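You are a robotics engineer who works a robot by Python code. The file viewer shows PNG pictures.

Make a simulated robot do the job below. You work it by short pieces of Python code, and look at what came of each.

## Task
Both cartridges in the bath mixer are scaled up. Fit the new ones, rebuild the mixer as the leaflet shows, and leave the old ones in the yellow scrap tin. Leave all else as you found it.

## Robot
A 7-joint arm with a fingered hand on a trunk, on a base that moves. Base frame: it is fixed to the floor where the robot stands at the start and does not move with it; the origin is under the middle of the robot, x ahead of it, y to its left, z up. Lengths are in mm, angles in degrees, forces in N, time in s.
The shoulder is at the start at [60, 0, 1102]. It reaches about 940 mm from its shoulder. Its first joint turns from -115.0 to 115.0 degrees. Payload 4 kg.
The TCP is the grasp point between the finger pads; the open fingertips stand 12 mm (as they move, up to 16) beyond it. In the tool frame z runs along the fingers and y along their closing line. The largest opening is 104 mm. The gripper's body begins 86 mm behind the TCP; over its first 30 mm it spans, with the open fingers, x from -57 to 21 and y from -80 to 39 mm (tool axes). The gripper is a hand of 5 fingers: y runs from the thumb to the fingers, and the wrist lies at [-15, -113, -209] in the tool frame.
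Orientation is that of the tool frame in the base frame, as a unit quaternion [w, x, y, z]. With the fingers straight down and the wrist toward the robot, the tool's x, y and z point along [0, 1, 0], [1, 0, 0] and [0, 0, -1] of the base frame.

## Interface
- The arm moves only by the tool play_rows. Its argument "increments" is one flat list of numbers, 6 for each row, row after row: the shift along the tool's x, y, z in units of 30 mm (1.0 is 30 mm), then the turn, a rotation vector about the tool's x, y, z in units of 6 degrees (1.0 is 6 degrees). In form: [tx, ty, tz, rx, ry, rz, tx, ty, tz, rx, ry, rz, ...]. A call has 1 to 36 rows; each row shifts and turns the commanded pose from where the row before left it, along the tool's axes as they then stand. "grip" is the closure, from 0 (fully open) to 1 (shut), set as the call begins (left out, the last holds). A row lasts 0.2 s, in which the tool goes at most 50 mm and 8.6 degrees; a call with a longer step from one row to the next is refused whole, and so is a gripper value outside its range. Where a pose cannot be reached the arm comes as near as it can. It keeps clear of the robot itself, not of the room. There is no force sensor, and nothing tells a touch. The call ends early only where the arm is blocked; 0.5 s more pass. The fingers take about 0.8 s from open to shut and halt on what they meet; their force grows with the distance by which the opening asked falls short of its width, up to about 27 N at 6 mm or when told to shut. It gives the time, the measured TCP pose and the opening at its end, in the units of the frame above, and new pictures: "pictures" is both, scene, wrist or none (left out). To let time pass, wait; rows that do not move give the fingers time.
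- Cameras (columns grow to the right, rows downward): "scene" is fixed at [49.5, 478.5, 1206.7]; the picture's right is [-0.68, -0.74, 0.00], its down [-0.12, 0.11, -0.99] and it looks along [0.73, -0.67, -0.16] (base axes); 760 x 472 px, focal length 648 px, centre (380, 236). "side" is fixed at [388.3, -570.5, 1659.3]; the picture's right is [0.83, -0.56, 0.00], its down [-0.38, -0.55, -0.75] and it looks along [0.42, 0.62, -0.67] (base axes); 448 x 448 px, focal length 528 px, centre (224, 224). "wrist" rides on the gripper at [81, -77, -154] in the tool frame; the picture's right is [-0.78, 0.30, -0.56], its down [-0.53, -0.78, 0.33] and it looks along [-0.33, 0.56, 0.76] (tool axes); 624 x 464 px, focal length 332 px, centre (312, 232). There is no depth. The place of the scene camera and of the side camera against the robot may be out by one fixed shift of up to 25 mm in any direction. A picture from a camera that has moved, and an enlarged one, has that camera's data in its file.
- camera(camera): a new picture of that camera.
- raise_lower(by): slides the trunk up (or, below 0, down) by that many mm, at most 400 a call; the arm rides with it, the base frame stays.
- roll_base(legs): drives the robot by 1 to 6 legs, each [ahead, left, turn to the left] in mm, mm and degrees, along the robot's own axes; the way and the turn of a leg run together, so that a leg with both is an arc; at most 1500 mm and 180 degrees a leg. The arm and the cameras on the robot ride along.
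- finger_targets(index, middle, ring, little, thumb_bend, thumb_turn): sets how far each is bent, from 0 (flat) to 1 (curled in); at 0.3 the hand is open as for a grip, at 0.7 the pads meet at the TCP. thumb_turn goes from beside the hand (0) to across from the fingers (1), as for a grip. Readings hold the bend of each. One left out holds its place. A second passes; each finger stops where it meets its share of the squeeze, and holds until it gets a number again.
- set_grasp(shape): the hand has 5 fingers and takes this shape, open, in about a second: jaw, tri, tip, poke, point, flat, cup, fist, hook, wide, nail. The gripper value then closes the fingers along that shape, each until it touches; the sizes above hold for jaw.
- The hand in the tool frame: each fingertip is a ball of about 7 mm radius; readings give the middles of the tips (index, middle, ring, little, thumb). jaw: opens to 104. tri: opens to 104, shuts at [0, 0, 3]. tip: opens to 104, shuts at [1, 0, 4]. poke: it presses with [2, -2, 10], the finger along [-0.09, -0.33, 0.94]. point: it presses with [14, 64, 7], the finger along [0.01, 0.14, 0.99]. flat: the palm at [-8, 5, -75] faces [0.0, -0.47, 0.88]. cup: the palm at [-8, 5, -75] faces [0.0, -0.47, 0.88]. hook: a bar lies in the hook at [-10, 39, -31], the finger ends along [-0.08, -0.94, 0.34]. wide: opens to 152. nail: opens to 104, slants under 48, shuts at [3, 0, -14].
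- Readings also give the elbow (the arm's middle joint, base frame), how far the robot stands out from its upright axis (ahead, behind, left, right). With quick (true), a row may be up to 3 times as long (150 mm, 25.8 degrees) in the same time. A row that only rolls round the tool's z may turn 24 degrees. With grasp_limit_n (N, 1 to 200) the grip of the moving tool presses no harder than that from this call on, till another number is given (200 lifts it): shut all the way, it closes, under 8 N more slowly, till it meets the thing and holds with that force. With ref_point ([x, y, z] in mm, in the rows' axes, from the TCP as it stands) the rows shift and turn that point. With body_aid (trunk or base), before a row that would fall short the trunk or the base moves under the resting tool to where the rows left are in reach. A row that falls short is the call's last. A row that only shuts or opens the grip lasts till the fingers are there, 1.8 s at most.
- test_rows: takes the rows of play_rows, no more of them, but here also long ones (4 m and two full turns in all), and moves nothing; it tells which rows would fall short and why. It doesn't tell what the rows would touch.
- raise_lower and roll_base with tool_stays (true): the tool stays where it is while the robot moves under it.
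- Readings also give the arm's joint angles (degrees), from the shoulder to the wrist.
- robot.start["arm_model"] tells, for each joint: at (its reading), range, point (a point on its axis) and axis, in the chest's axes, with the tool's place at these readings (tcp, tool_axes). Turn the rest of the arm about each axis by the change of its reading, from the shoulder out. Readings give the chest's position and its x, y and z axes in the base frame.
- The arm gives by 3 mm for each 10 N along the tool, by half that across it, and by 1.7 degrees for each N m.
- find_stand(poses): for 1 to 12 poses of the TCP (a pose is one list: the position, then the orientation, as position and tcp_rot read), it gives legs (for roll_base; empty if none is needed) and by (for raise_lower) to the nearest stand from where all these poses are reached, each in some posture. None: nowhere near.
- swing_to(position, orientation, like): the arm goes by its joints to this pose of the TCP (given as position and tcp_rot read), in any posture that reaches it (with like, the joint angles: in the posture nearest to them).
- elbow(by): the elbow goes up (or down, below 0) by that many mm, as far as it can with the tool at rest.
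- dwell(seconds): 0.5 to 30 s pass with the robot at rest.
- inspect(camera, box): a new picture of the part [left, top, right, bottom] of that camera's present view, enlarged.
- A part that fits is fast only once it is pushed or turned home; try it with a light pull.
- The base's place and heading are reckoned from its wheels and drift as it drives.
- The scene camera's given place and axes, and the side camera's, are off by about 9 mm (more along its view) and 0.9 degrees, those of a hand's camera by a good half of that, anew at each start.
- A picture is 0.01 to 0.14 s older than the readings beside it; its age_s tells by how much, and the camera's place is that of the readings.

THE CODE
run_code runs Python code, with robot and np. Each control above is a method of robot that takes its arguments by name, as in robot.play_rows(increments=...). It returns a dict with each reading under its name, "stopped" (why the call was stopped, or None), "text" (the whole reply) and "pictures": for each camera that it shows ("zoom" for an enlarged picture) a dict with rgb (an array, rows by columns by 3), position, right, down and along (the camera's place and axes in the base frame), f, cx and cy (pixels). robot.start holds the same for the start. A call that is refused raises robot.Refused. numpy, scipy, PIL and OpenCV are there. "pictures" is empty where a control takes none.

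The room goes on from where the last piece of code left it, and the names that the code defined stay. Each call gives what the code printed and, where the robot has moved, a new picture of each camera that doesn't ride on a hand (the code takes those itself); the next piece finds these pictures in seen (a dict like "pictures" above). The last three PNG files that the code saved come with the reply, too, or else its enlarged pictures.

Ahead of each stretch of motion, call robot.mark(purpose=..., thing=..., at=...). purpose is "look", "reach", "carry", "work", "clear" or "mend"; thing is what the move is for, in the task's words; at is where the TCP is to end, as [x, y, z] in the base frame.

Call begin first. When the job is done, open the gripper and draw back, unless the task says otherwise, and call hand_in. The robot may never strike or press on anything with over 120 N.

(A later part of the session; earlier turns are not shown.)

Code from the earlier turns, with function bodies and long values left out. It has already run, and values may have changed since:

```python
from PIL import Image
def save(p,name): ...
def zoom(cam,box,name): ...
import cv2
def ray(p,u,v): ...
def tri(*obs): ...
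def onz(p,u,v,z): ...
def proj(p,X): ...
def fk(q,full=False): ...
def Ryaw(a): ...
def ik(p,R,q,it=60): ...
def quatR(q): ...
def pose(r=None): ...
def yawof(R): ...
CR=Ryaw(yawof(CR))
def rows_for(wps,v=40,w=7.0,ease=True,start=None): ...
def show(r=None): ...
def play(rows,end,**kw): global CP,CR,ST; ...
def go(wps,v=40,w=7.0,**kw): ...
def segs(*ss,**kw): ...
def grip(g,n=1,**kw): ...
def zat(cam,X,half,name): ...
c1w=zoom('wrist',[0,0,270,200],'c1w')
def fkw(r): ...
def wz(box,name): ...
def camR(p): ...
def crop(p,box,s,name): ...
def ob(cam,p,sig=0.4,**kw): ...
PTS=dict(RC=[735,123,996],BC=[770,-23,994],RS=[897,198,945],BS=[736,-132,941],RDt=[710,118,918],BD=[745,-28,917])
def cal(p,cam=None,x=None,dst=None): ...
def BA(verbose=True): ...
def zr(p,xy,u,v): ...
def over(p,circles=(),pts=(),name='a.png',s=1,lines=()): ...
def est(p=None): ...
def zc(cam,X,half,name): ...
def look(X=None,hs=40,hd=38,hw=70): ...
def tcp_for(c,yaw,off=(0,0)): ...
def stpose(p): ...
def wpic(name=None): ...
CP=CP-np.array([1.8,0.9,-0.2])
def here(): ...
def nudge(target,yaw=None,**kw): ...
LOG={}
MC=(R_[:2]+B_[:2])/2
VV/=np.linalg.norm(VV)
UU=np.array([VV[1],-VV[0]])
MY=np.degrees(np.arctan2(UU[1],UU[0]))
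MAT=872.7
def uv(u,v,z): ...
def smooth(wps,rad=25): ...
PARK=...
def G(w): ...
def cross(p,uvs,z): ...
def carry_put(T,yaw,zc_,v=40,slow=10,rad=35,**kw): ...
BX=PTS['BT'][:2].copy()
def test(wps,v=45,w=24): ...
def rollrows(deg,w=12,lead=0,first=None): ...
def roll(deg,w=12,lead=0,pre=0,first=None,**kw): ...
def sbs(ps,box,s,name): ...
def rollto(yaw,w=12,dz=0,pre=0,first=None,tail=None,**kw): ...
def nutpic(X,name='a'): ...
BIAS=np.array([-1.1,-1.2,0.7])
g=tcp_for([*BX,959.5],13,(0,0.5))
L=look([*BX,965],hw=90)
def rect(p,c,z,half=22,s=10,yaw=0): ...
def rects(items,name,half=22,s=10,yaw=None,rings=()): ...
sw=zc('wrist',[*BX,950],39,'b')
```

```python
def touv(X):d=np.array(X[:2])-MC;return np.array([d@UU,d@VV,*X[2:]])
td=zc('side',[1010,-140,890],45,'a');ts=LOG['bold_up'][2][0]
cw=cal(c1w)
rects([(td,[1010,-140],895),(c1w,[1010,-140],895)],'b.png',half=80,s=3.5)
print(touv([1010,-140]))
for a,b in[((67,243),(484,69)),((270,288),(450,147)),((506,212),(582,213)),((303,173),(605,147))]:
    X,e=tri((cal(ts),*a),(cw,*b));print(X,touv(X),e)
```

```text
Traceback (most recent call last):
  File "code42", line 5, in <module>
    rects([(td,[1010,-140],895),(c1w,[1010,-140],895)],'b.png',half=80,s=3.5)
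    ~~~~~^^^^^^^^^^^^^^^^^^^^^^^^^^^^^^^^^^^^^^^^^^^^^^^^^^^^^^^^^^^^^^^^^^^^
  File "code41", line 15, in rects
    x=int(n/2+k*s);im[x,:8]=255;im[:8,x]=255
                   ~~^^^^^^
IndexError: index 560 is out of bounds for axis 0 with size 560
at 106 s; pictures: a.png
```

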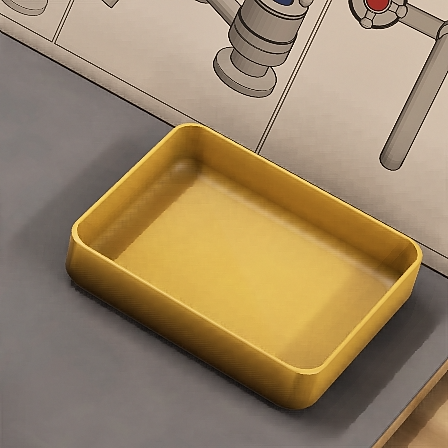

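```python
for a,b,c in[((67,243),(484,69),(185,125)),((270,288),(452,141),(73,231)),((506,212),(584,212),(303,374)),((303,173),(604,148),(421,249))]:
    X,e=tri((cal(ts),*a),(cw,*b),(cal(td),*c));print(X,touv(X),e)
print(touv(onz(cal(td),0,30,MAT)),touv(onz(cal(td),448,275,MAT)))
```

```text
[1031.    -95.78  897.83] [ 238.67 -198.02  897.83] [0.5, 0.9, 1.2]
[ 950.03 -113.85  897.46] [ 155.71 -197.88  897.46] [0.7, 2.3, 1.8]
[ 971.59 -214.86  899.12] [ 154.56 -301.15  899.12] [0.1, 1.0, 1.0]
[1055.38 -197.5   897.24] [ 240.12 -302.61  897.24] [1.4, 1.6, 0.3]
[257.93 -96.   872.7 ] [ 258.75 -309.66  872.7 ]
at 106 s; pictures: none, as the robot has not moved
```

```python
T=uv(192,-224,875+39.8)-BIAS
robot.mark(purpose='carry',thing='old blue cartridge',at=list(T))
segs((smooth([(np.r_[T[:2],975],8),(T+[0,0,10],8)],40),42),([(T,8)],5));est()
L=look(CP-[0,0,18],hw=90)
```

```text
t 108.6 pos [ 991.1 -133.3  916.3] cmd [ 992.28 -130.17  914.1 ] yaw 7.9/8.0 tilt [ 0.17 -0.15] w 14.9 stop None
   tips [8.1, 12.1, 3.9] [-7.8, 13.7, 3.4] [1.7, -15.3, 1.7] q [17.2, 65.7, 13.2, 45.2, 3.1, 34.8, -25.3]
  rd [-1.18 -3.13  2.2 ] fk [-1.36 -0.99  3.38] cam [-1.88 -1.63  1.65] rot [-0.15 -0.17 -0.13] [-0.07 -0.25 -0.24] [-0.04 -0.19 -0.26]
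at 109 s; pictures: scene, side, a.png, b.png, c.png
```

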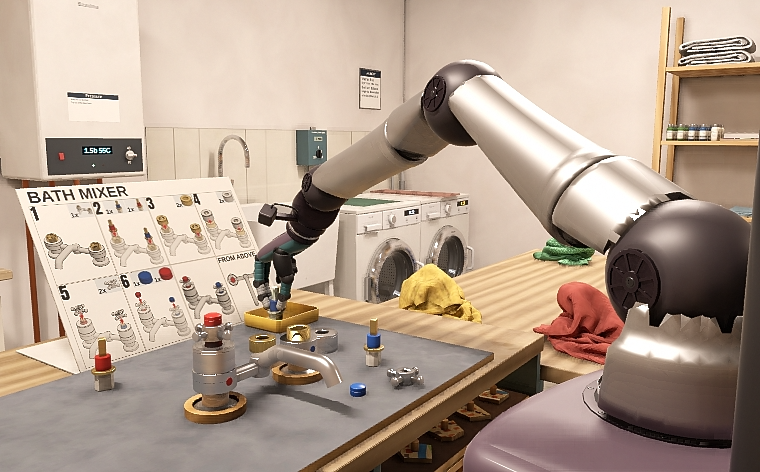

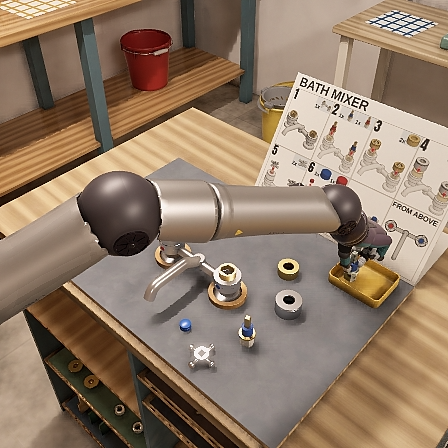

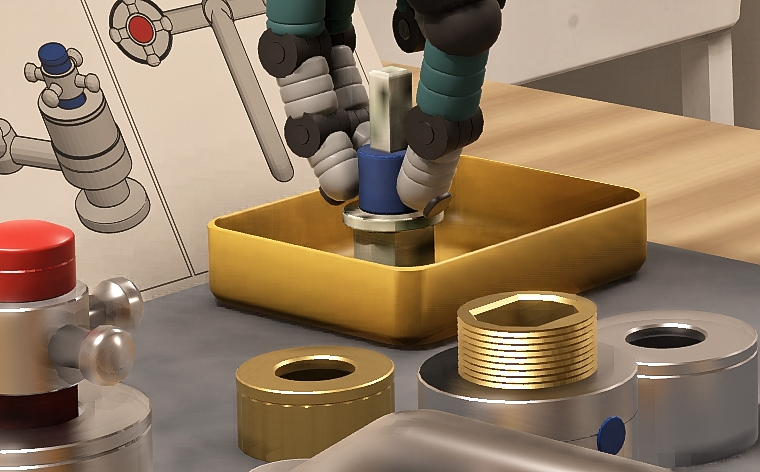

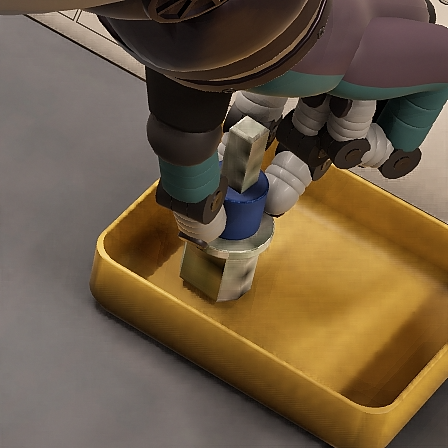

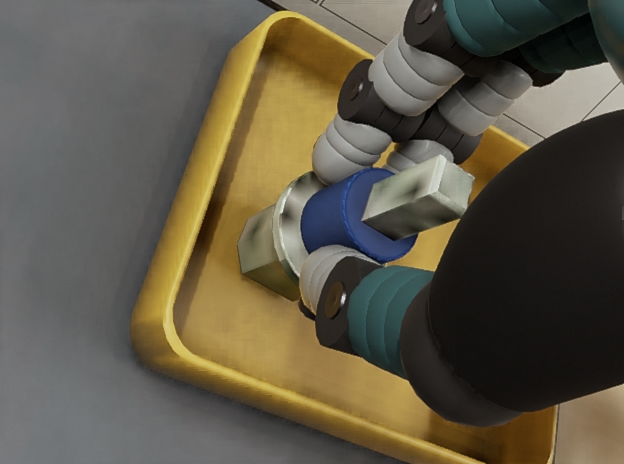

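```python
go([(CP-[0,0,1.8],CR)]);est()
robot.mark(purpose='clear',thing='old blue cartridge',at=list(CP+[0,0,50]))
grip(G(42));est()
L=look(CP-[0,0,18],hw=90)
```

```text
t 108.8 pos [ 991.1 -133.4  916.1] cmd [ 992.28 -130.17  912.3 ] yaw 7.9/8.0 tilt [ 0.33 -0.14] w 14.9 stop None
   tips [8.1, 12.1, 3.9] [-7.8, 13.7, 3.4] [1.7, -15.3, 1.7] q [17.3, 65.8, 13.2, 45.1, 3.1, 34.7, -25.3]
  rd [-1.18 -3.23  3.8 ] fk [-1.11 -2.43  4.97] cam [-1.82 -1.73  3.33] rot [-0.14 -0.33 -0.13] [-0.08 -0.35 -0.38] [-0.04 -0.25 -0.27]
t 110.5 pos [ 991.2 -133.8  913.3] cmd [ 992.28 -130.17  912.3 ] yaw 7.9/8.0 tilt [ 0.09 -0.08] w 43.0 stop None
   tips [8.9, 28.2, 4.3] [-7.8, 28.3, 2.8] [0.0, -29.3, 3.0] q [17.3, 65.9, 13.2, 45.4, 3.1, 34.5, -25.4]
  rd [-1.08 -3.63  1.  ] fk [-2.04 -2.1   1.47] cam [-1.57 -3.55  0.93] rot [-0.08 -0.09 -0.13] [-0.09 -0.14 -0.29] [-0.11 -0.19 -0.35]
at 110 s; pictures: scene, side, a.png, b.png, c.png
```

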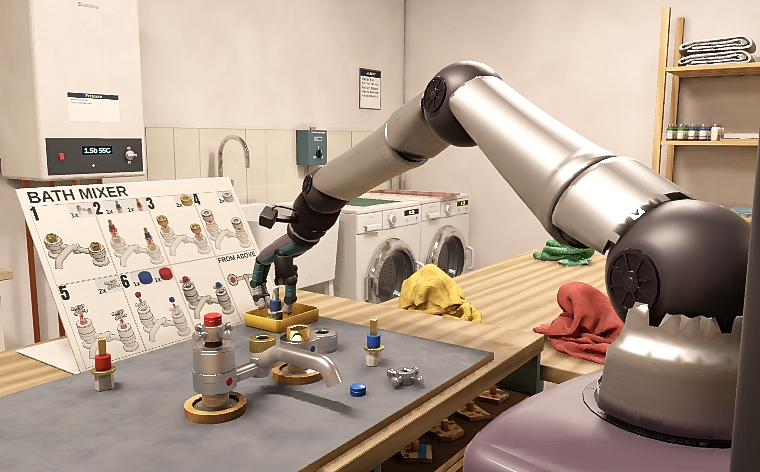

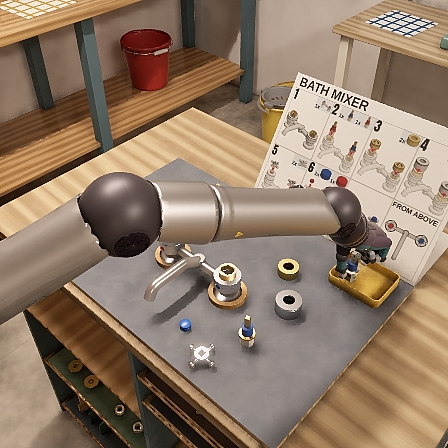

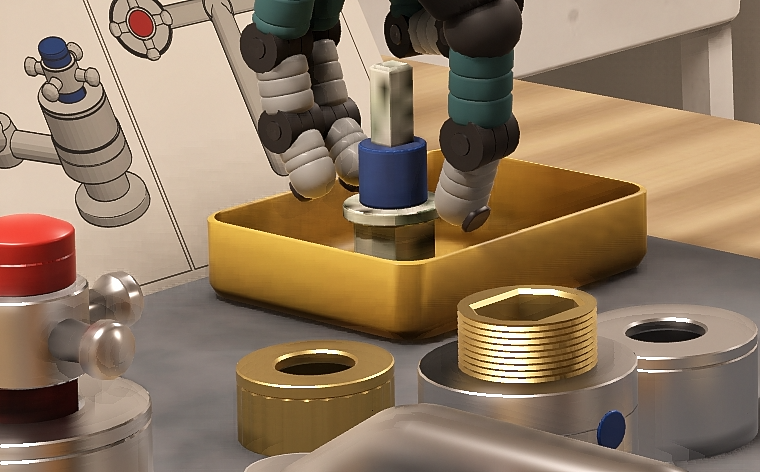

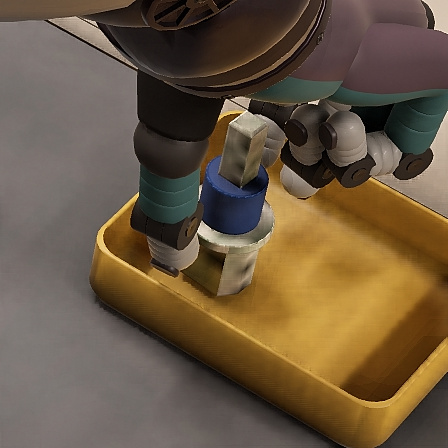

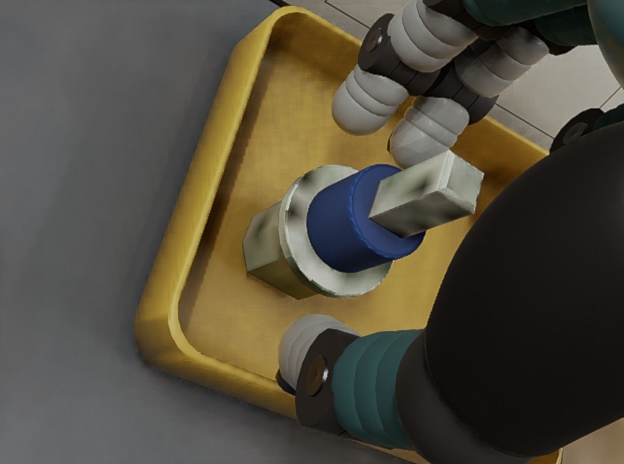

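```python
RX=PTS['RC'][:2].copy()
g=tcp_for([*RX,992.7],13,(0,0.5))
robot.mark(purpose='reach',thing='red cap',at=list(g))
BIAS=np.array([-1.8,-1.0,0.6])
segs((smooth([(CP+[0,0,55],8),(np.r_[CP[:2]+[-60,60],1018],9),(np.r_[g[:2],1020]-BIAS,13),(g-BIAS+[0,0,8],13)],35),45,8.4),([(g-BIAS,13)],8));est()
L=look([*RX,990])
```

```text
t 114.1 pos [739.4 115.9 991.2] cmd [739.76 119.22 992.1 ] yaw 12.9/13.0 tilt [ 0.09 -0.07] w 43.0 stop None
   tips [8.9, 28.2, 4.3] [-7.8, 28.3, 2.8] [0.0, -29.3, 3.0] q [-14.7, 21.7, 0.1, 108.4, -5.6, 12.8, 6.9]
  rd [-0.36 -3.32 -0.9 ] fk [-0.46 -2.92 -0.04] cam [ 0.63 -2.21 -0.86] rot [-0.07 -0.09 -0.09] [-0.09 -0.14 -0.13] [-0.09 -0.14 -0.03]
at 114 s; pictures: scene, side, a.png, b.png, c.png
```

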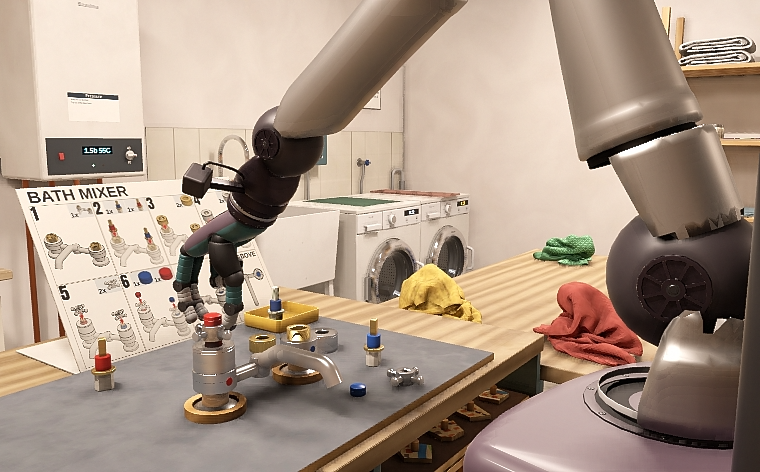

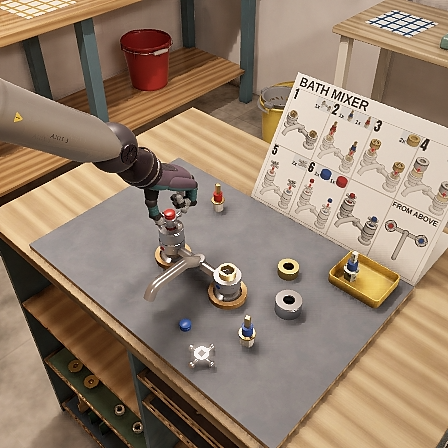

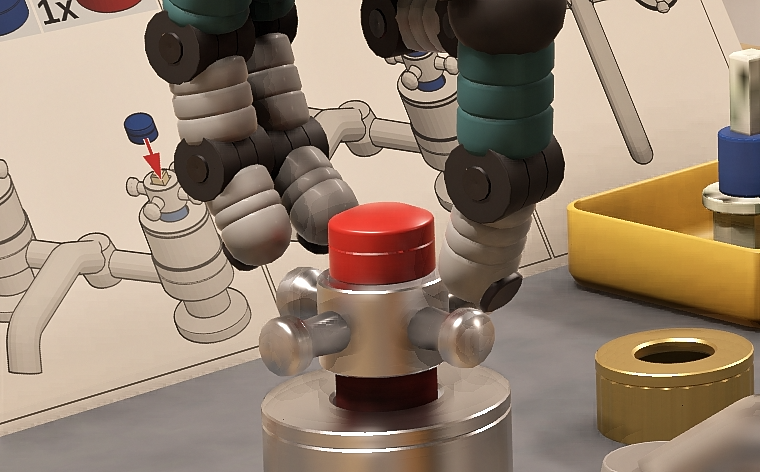

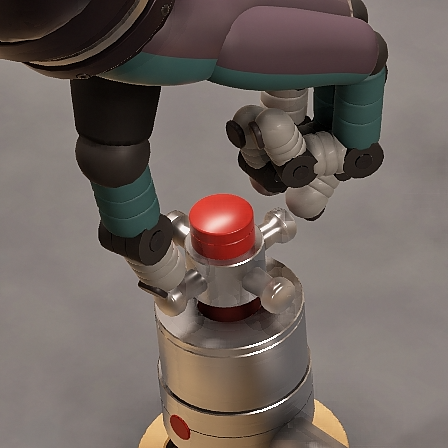

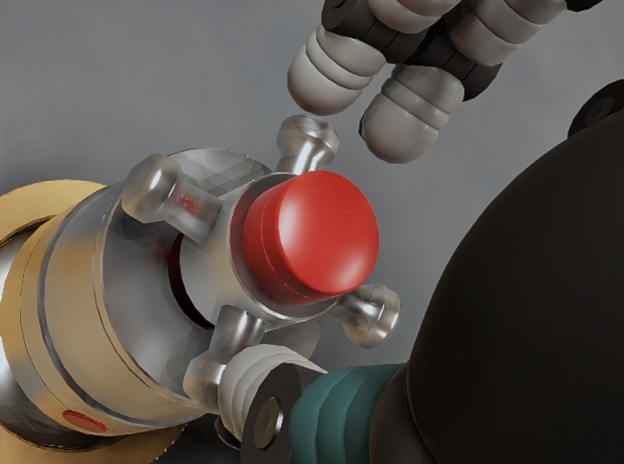

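```python
def meas(L,s=None,d=None,w=None,pr=True):
    o=[(cal(p),*x) for p,x in zip(L,(s,d,w)) if x is not None]
    X,e=tri(*o);t,R=stpose(L[2])
    if pr:print('X',X,'res',e,'in tool',R.T@(X-t),'tcp',t)
    return X
X=meas(L,(382,219),(222,213),(329,232))
PTS['RC2']=X;ob('scene',L[0],RC2=(382,219));ob('side',L[1],RC2=(222,213));ob('wrist',L[2],RC2=(329,232),t0=(324,78),t1=(398,126))
g=tcp_for([*X[:2],992.5],13,(0,0.3))
nudge(g,grip=G(31));est()
grip(1.0,grasp_limit_n=12);est()
L=look([*RX,990]);LOG['rcap_grip']=(here(),CP.copy(),L)
robot.mark(purpose='work',thing='red cap',at=list(CP+[0,0,24]))
go([(CP+[0,0,24],CR)],v=8);est()
L=look([*RX,998]);LOG['rcap_up']=(here(),CP.copy(),L)
```

```text
X [738.35 117.91 994.12] res [0.4, 0.4, 0.4] in tool [ 1.76 -0.97 -2.63] tcp [739.69 116.4  991.5 ]
nudge [-1.64  1.44  1.  ]
t 114.9 pos [738.4 119.3 992.7] cmd [738.12 120.66 993.1 ] yaw 12.9/13.0 tilt [ 0.09 -0.07] w 32.5 stop None
   tips [7.7, 22.4, 3.9] [-9.0, 22.9, 2.8] [-0.4, -21.3, 2.3] q [-15.5, 21.4, -0.4, 108.6, -5.8, 12.9, 7.6]
  rd [ 0.28 -1.36 -0.4 ] fk [-0.82 -1.95  0.13] cam [-0.16 -1.58 -0.22] rot [-0.07 -0.09 -0.09] [-0.01 -0.14 -0.23] [-0.03 -0.16 -0.1 ]
t 116.8 pos [738.6 119.6 992.7] cmd [738.12 120.66 993.1 ] yaw 12.9/13.0 tilt [ 0.25 -0.05] w 12.1 stop None
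   tips [9.1, 11.5, 4.1] [-9.1, 13.4, 4.4] [0.3, -15.9, 2.6] q [-15.6, 21.4, -0.4, 108.6, -5.9, 12.8, 7.6]
  rd [ 0.48 -1.06 -0.4 ] fk [-0.53 -0.97  0.25] cam [ 0.01 -1.24 -0.16] rot [-0.05 -0.25 -0.09] [-0.06 -0.24 -0.05] [-0.03 -0.25 -0.07]
t 118.2 pos [ 739.4  120.2 1017.4] cmd [ 738.12  120.66 1017.1 ] yaw 12.9/13.0 tilt [ 0.09 -0.07] w 12.1 stop None
   tips [9.1, 11.5, 4.1] [-9.4, 12.5, 4.2] [0.6, -14.2, 3.1] q [-15.1, 18.9, 0.3, 107.0, -5.4, 17.0, 7.0]
  rd [ 1.28 -0.46  0.3 ] fk [-0.17 -0.34  1.19] cam [ 0.73 -0.83  1.23] rot [-0.07 -0.09 -0.09] [-0.06 -0.16 -0.05] [-0.1  -0.13 -0.12]
at 118 s; pictures: scene, side, a.png, b.png, c.png
```

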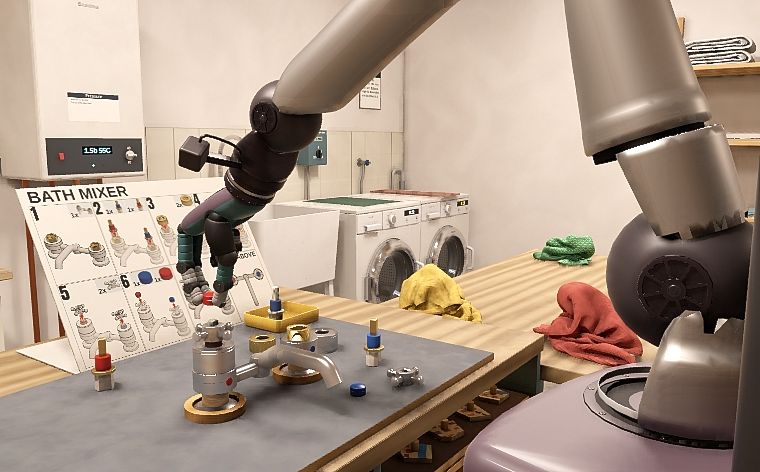

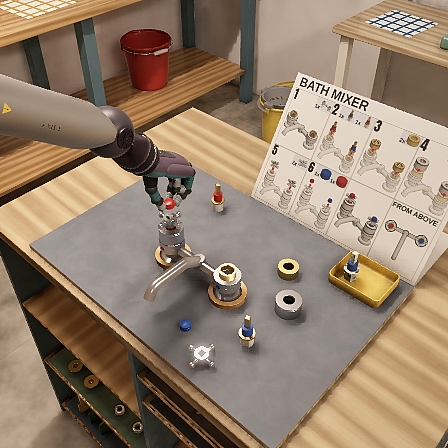

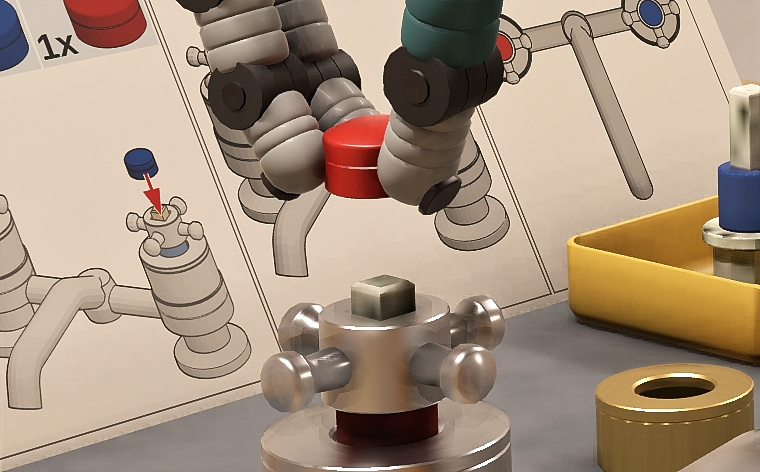

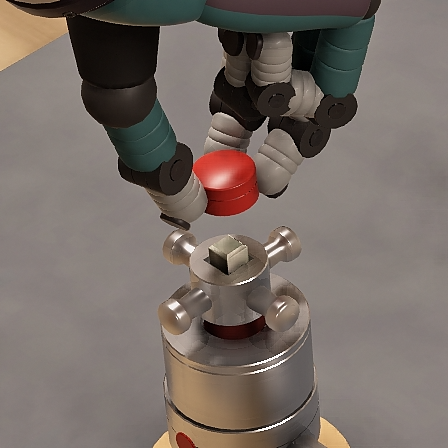

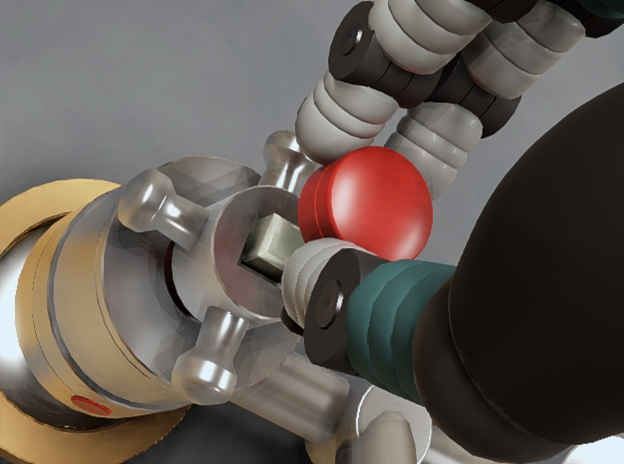

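```python
BIAS=np.array([-0.5,-1.2,0.6])
T=PARK['rcap']+[0,0,11.3]-BIAS
robot.mark(purpose='carry',thing='red cap',at=list(T))
carry_put(T,13,CP[2]);est()
L=look(CP-[0,0,5]);LOG['rcap_put']=(here(),CP.copy(),L)
```

```text
t 120.5 pos [631.4 116.1 885. ] cmd [631.87 115.82 883.4 ] yaw 12.8/13.0 tilt [-0.16 -0.02] w 12.1 stop None
   tips [9.1, 11.5, 4.1] [-9.4, 12.5, 4.2] [0.6, -14.2, 3.1] q [-42.9, 28.5, -25.6, 130.1, -22.4, -13.8, 34.8]
  rd [-0.47  0.28  1.6 ] fk [-0.38 -1.33  0.22] cam [-0.45 -0.16  0.86] rot [-0.02  0.16 -0.25] [-0.08  0.26 -0.29] [-0.1   0.22 -0.12]
at 120 s; pictures: scene, side, a.png, b.png, c.png
```

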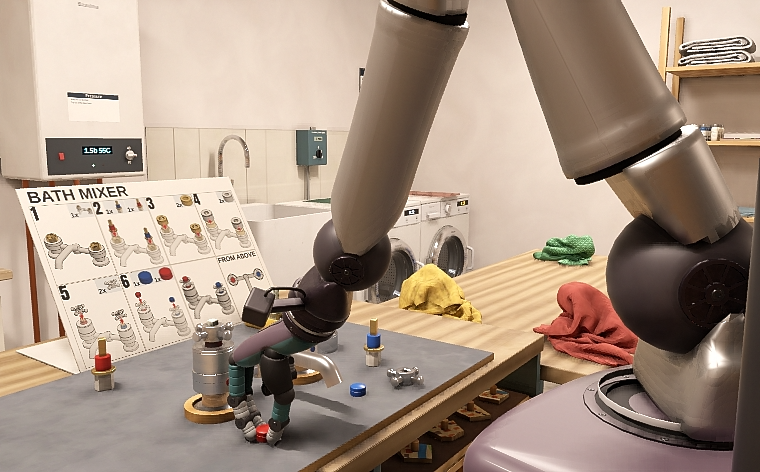

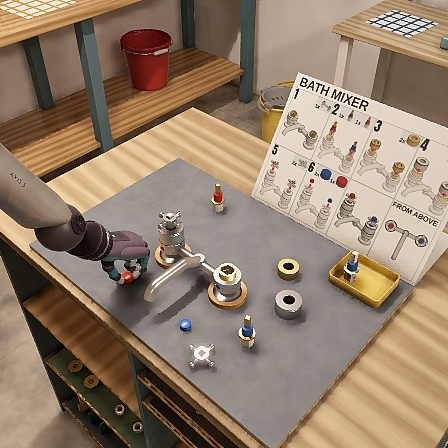

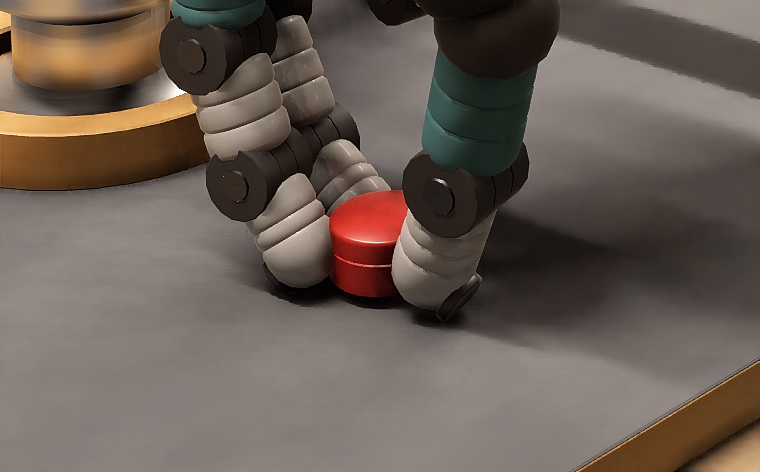

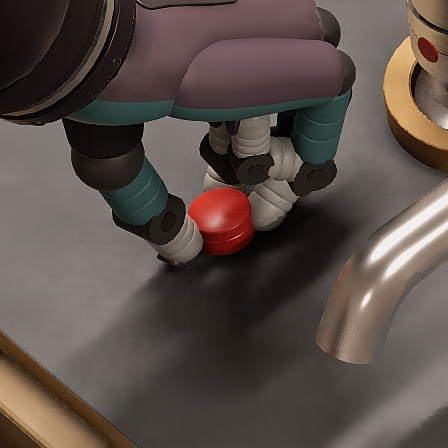

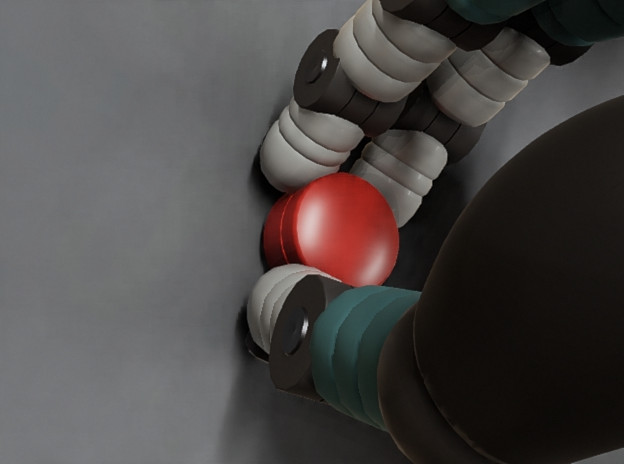

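```python
robot.mark(purpose='clear',thing='red cap',at=list(CP+[0,0,30]))
grip(G(38))
Lp=look(CP-[0,0,5]);LOG['rcap_free']=(here(),CP.copy(),Lp)
ha=zc('scene',[*RX,975],39,'a');hb=zc('side',[*RX,975],37,'b')
```

```text
t 122.1 pos [631.5 116.1 885.2] cmd [631.87 115.82 883.4 ] yaw 12.8/13.0 tilt [-0.16 -0.02] w 38.0 stop None
   tips [8.5, 25.9, 4.0] [-7.7, 27.6, 4.3] [-0.1, -27.1, 2.3] q [-43.0, 28.5, -25.6, 130.1, -22.4, -13.9, 34.7]
at 122 s; pictures: scene, side, c.png, a.png, b.png
```

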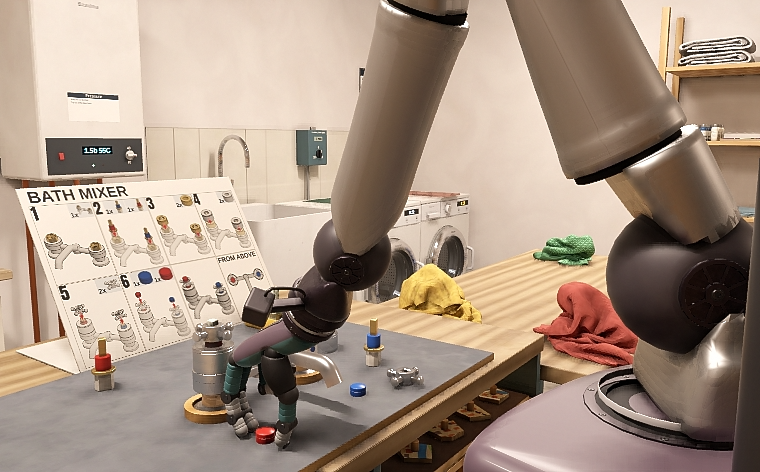

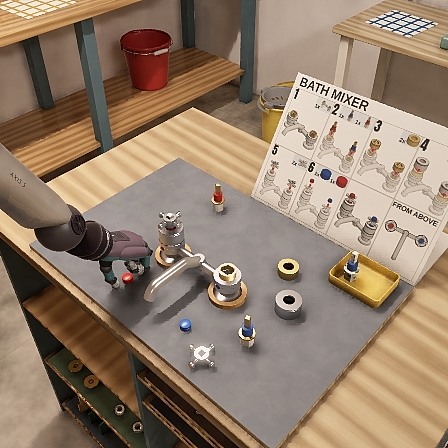

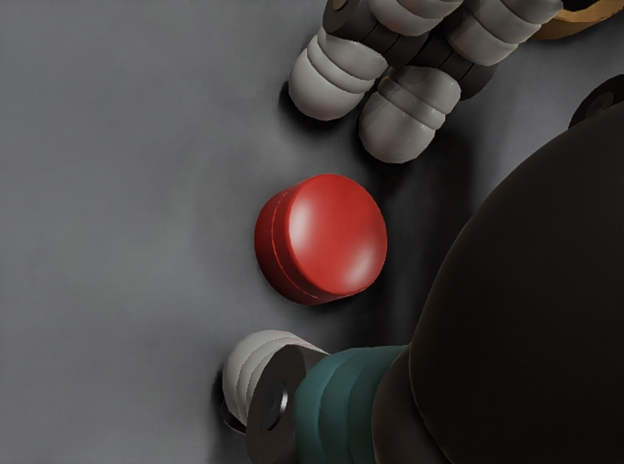

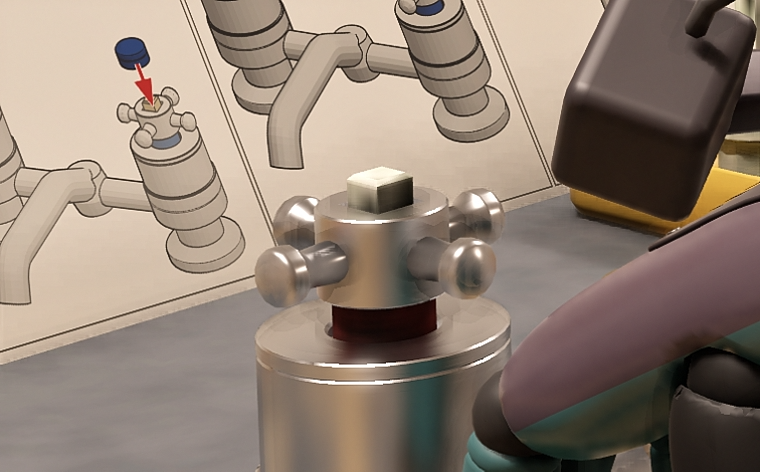

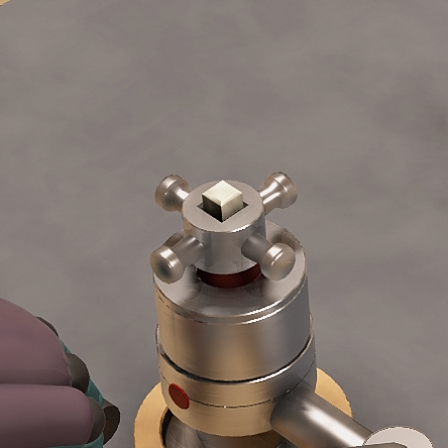

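```python
c,a=cross(hb,[(172,192),(280,189),(276,261),(168,263)],973.5)
RT=meas((ha,hb,Lp[2]),(380,174),(222,190),None);RX=RT[:2].copy()
HYr=a+45
g=tcp_for([*RX,976.8],HYr,(0,-2))
robot.mark(purpose='reach',thing='red side handle',at=list(g))
BIAS=np.array([-1.0,-1.5,0.6])
segs((smooth([(CP+[0,0,25],13),(np.r_[CP[:2]+[8,2],1012],24),(np.r_[g[:2],1012]-BIAS,HYr),(g-BIAS+[0,0,14],HYr)],30),40,8),grip=G(50));est()
L=look([*RX,978])
```

```text
centre [737.89 118.77 973.5 ] r [24.7  24.57 24.57 24.1 ] yaw 12.2
X [738.18 118.38 988.41] res [0.2, 0.2] in tool [ -21.2   104.28 -104.27] tcp [631.47 115.72 884.47]
t 124.9 pos [739.7 118.7 991.5] cmd [740.26 121.56 990.2 ] yaw 56.9/57.2 tilt [-0.25 -0.04] w 47.9 stop None
   tips [7.4, 32.9, 3.9] [-8.7, 32.4, 3.2] [0.4, -32.9, 2.8] q [36.9, 42.9, 59.9, 98.7, -16.6, 30.7, -38.2]
  rd [-0.56 -2.86  1.3 ] fk [-0.69 -3.44  1.  ] cam [ 0.14 -2.55  1.67] rot [-0.05  0.25 -0.32] [-0.1   0.25 -0.4 ] [-0.15  0.25 -0.32]
at 125 s; pictures: scene, side, a.png, b.png, c.png
```

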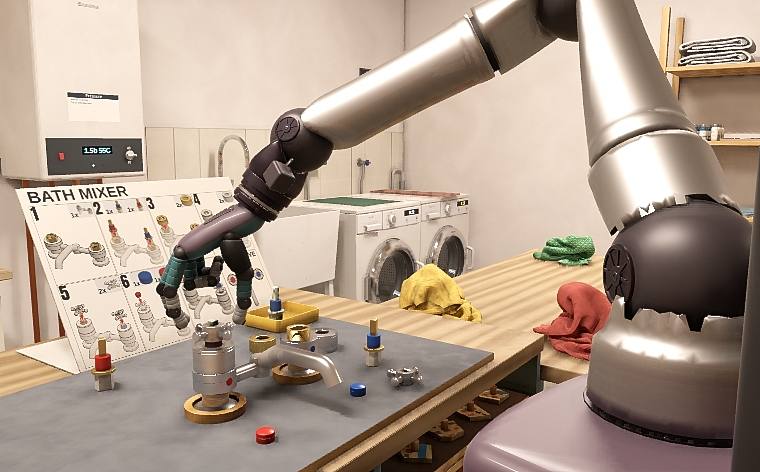

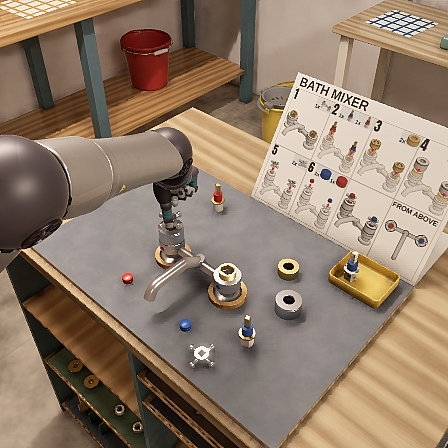

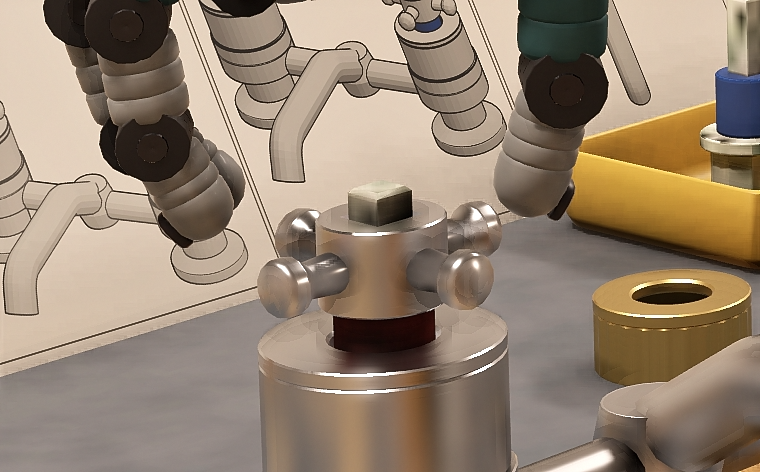

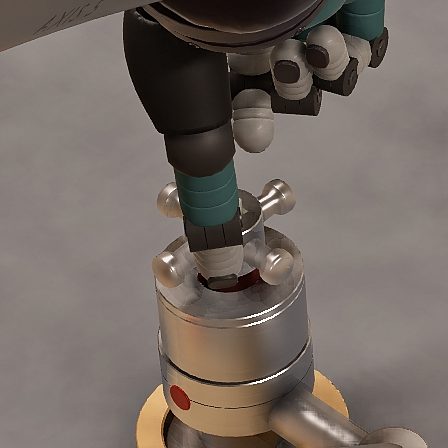

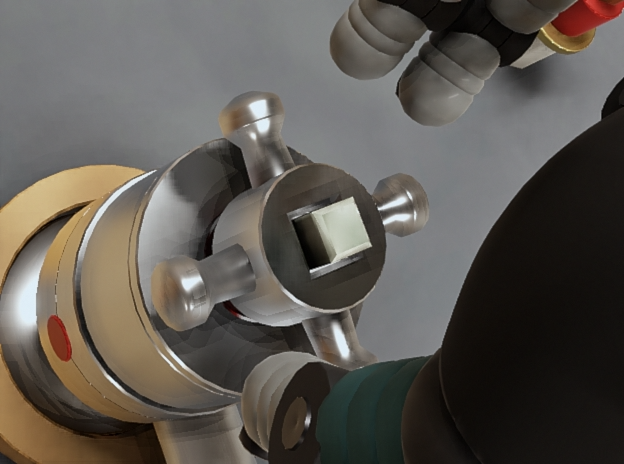

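```python
X=meas(L,(381,190),None,(346,229))
PTS['RT']=X;ob('scene',L[0],RT=(381,190));ob('side',hb,RT=(222,190));ob('wrist',L[2],RT=(346,229),t0=(366,43),t1=(434,90))
g=tcp_for([*X[:2],976.8],HYr,(0,-2))
nudge(g);est()
grip(1.0,grasp_limit_n=10);est()
L=look([*RX,978]);LOG['rh_grip']=(here(),CP.copy(),L)
robot.mark(purpose='work',thing='red side handle',at=list(CP+[0,0,38]))
go([(CP+[0,0,38],CR)],v=10);est()
L=look([*RX,998]);LOG['rh_up']=(here(),CP.copy(),L)
```

```text
X [739.36 117.07 987.  ] res [0.3, 0.3] in tool [-0.4  -1.56  4.53] tcp [739.89 118.61 991.53]
nudge [  0.55   0.15 -14.73]
t 125.6 pos [741.2 118.7 975.9] cmd [740.81 121.71 975.47] yaw 56.8/57.2 tilt [-0.25 -0.04] w 47.9 stop None
   tips [7.4, 32.9, 3.9] [-8.7, 32.4, 3.2] [0.4, -32.9, 2.8] q [35.9, 44.3, 58.4, 99.1, -17.4, 28.7, -38.3]
  rd [ 0.39 -3.01  0.43] fk [ 0.61 -3.26  0.87] cam [ 2.08 -1.89 -1.03] rot [-0.05  0.25 -0.43] [-0.02  0.14 -0.55] [-0.04  0.23 -0.46]
t 127.0 pos [741.  118.6 975.7] cmd [740.81 121.71 975.47] yaw 56.8/57.2 tilt [-0.25 -0.04] w 27.1 stop None
   tips [8.3, 21.7, 4.4] [-9.1, 19.4, 4.1] [0.1, -21.2, 3.0] q [35.9, 44.3, 58.4, 99.2, -17.4, 28.7, -38.3]
  rd [ 0.19 -3.11  0.23] fk [-0.2  -3.08  0.38] cam [ 1.93 -1.99 -1.28] rot [-0.05  0.25 -0.43] [-0.03  0.22 -0.49] [-0.05  0.25 -0.46]
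t 128.8 pos [ 739.5  120.1 1012.7] cmd [ 740.81  121.71 1013.47] yaw 56.8/57.2 tilt [-0.25 -0.04] w 25.0 stop None
   tips [7.8, 18.1, 2.3] [-7.9, 17.0, 2.8] [-0.5, -16.3, 2.5] q [38.0, 40.8, 61.7, 97.8, -15.1, 33.3, -38.1]
  rd [-1.31 -1.61 -0.77] fk [-2.17 -2.95 -0.13] cam [-0.34 -2.85  0.45] rot [-0.05  0.25 -0.43] [-0.1   0.18 -0.44] [-0.14  0.17 -0.57]
at 129 s; pictures: scene, side, a.png, b.png, c.png
```

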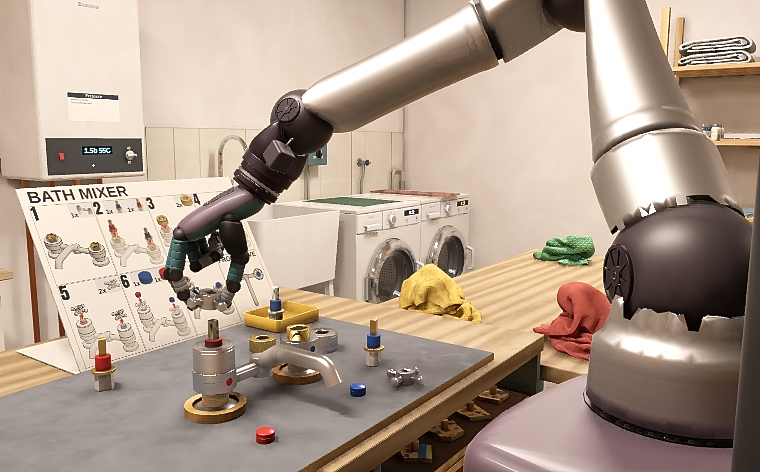

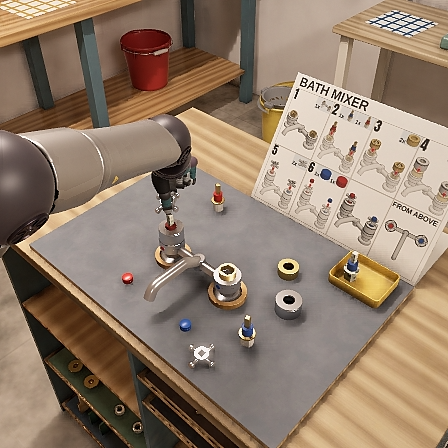

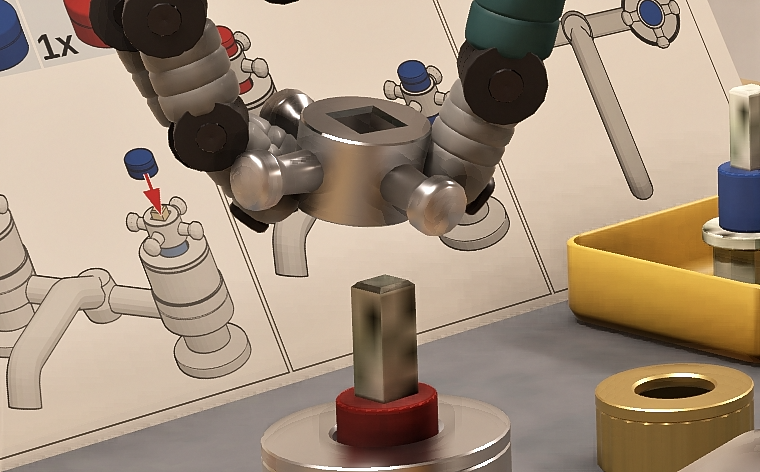

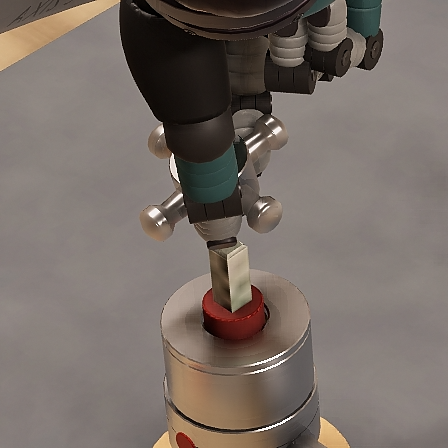

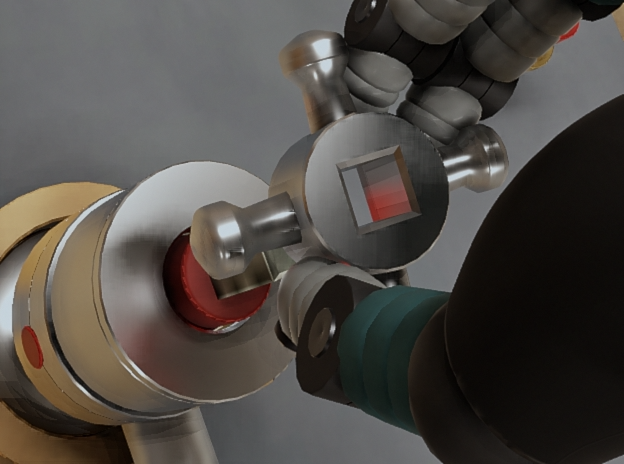

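```python
BIAS=np.array([-0.7,-2.0,0.6])
T=PARK['rhandle']+[0,0,12.5]-BIAS
robot.mark(purpose='carry',thing='red side handle',at=list(T))
carry_put(T,HYr,CP[2]);est()
L=look(CP-[0,0,5]);LOG['rh_put']=(here(),CP.copy(),L)
```

```text
t 131.3 pos [609.4 192.2 884.6] cmd [609.63 193.57 884.6 ] yaw 56.8/57.2 tilt [-0.25 -0.04] w 23.1 stop None
   tips [7.8, 18.1, 2.3] [-8.0, 16.2, 2.3] [-0.2, -18.4, 1.7] q [16.0, 37.3, 42.0, 123.2, -16.9, -1.3, -26.3]
  rd [-0.23 -1.37  0.  ] fk [-0.36 -2.65  1.24] cam [ 0.01 -0.74  0.77] rot [-0.05  0.25 -0.43] [-0.17  0.18 -0.46] [-0.03  0.33 -0.52]
at 131 s; pictures: scene, side, a.png, b.png, c.png
```

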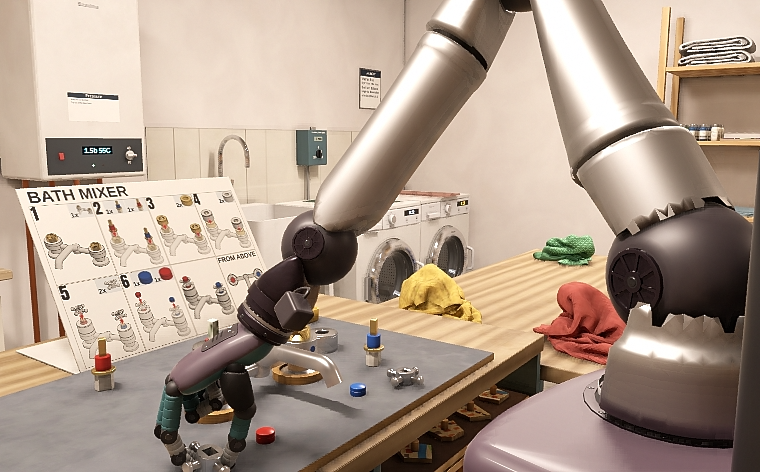

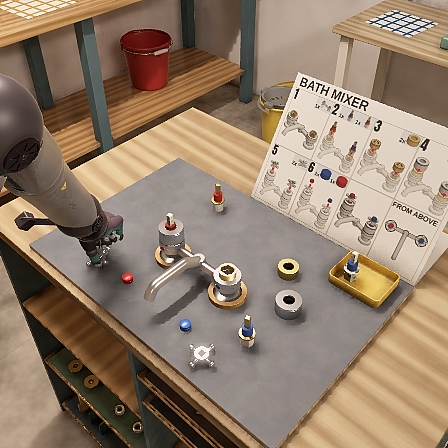

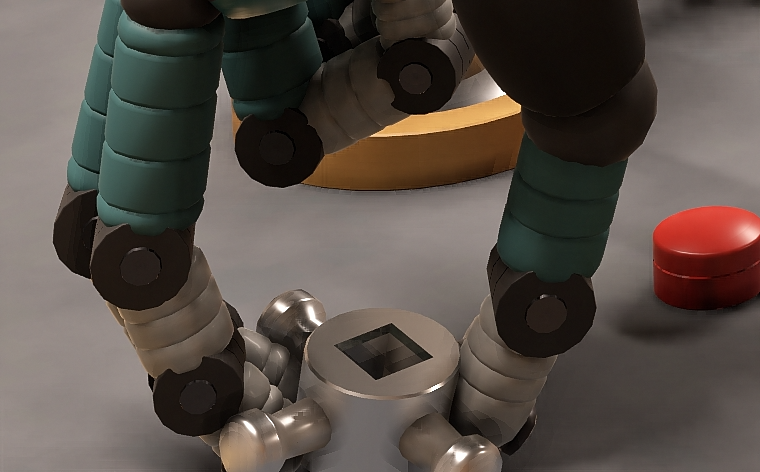

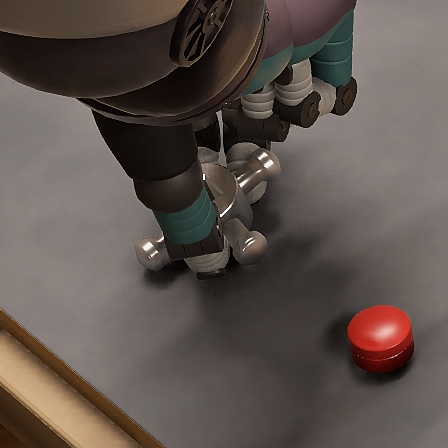

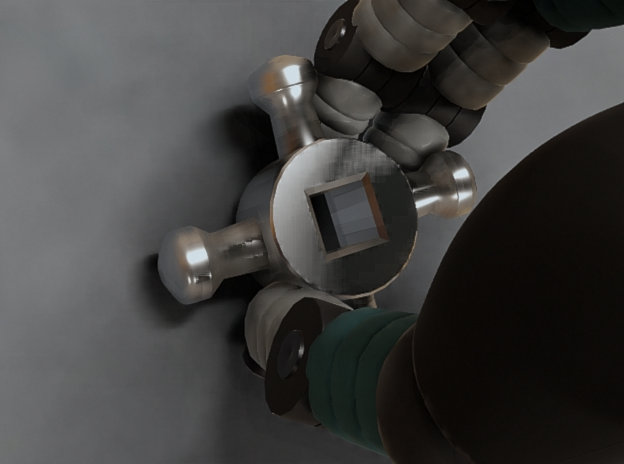

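```python
robot.mark(purpose='clear',thing='red side handle',at=list(CP+[0,0,30]))
grip(G(52))
LOG['rh_free']=(here(),CP.copy(),look(CP-[0,0,5]))
g=tcp_for([*RX,946],35,(0,0))
robot.mark(purpose='reach',thing='red side shroud',at=list(g))
segs((smooth([(CP+[0,0,30],HYr),(np.r_[CP[:2]+[10,-5],1010],HYr),(np.r_[g[:2],1012]-BIAS,35),(g-BIAS+[0,0,15],35)],45),42,8),([(g-BIAS,35)],10),grip=G(70));est()
L=look([*RX,950],hw=85)
over(LOG['rh_free'][2][2],name='b.png')
```

```text
t 133.0 pos [610.  192.9 885.3] cmd [609.63 193.57 884.6 ] yaw 56.8/57.2 tilt [-0.25 -0.04] w 52.2 stop None
   tips [7.3, 33.2, 4.1] [-8.2, 33.3, 3.7] [0.6, -34.0, 2.9] q [15.9, 37.5, 41.9, 123.2, -16.9, -1.5, -26.3]
t 135.5 pos [737.4 117.8 945.8] cmd [738.88 120.38 945.4 ] yaw 34.7/35.0 tilt [-0.2   0.11] w 68.4 stop None
   tips [7.9, 41.5, 4.7] [-9.1, 42.5, 4.1] [0.9, -43.4, 3.1] q [20.7, 34.1, 37.8, 107.6, -16.8, 10.9, -13.3]
  rd [-1.48 -2.58  0.4 ] fk [-2.12 -3.47  1.15] cam [-1.14 -1.97  0.52] rot [ 0.11  0.2  -0.28] [ 0.04  0.03 -0.26] [ 0.13  0.11 -0.17]
at 136 s; pictures: scene, side, a.png, c.png, b.png
```

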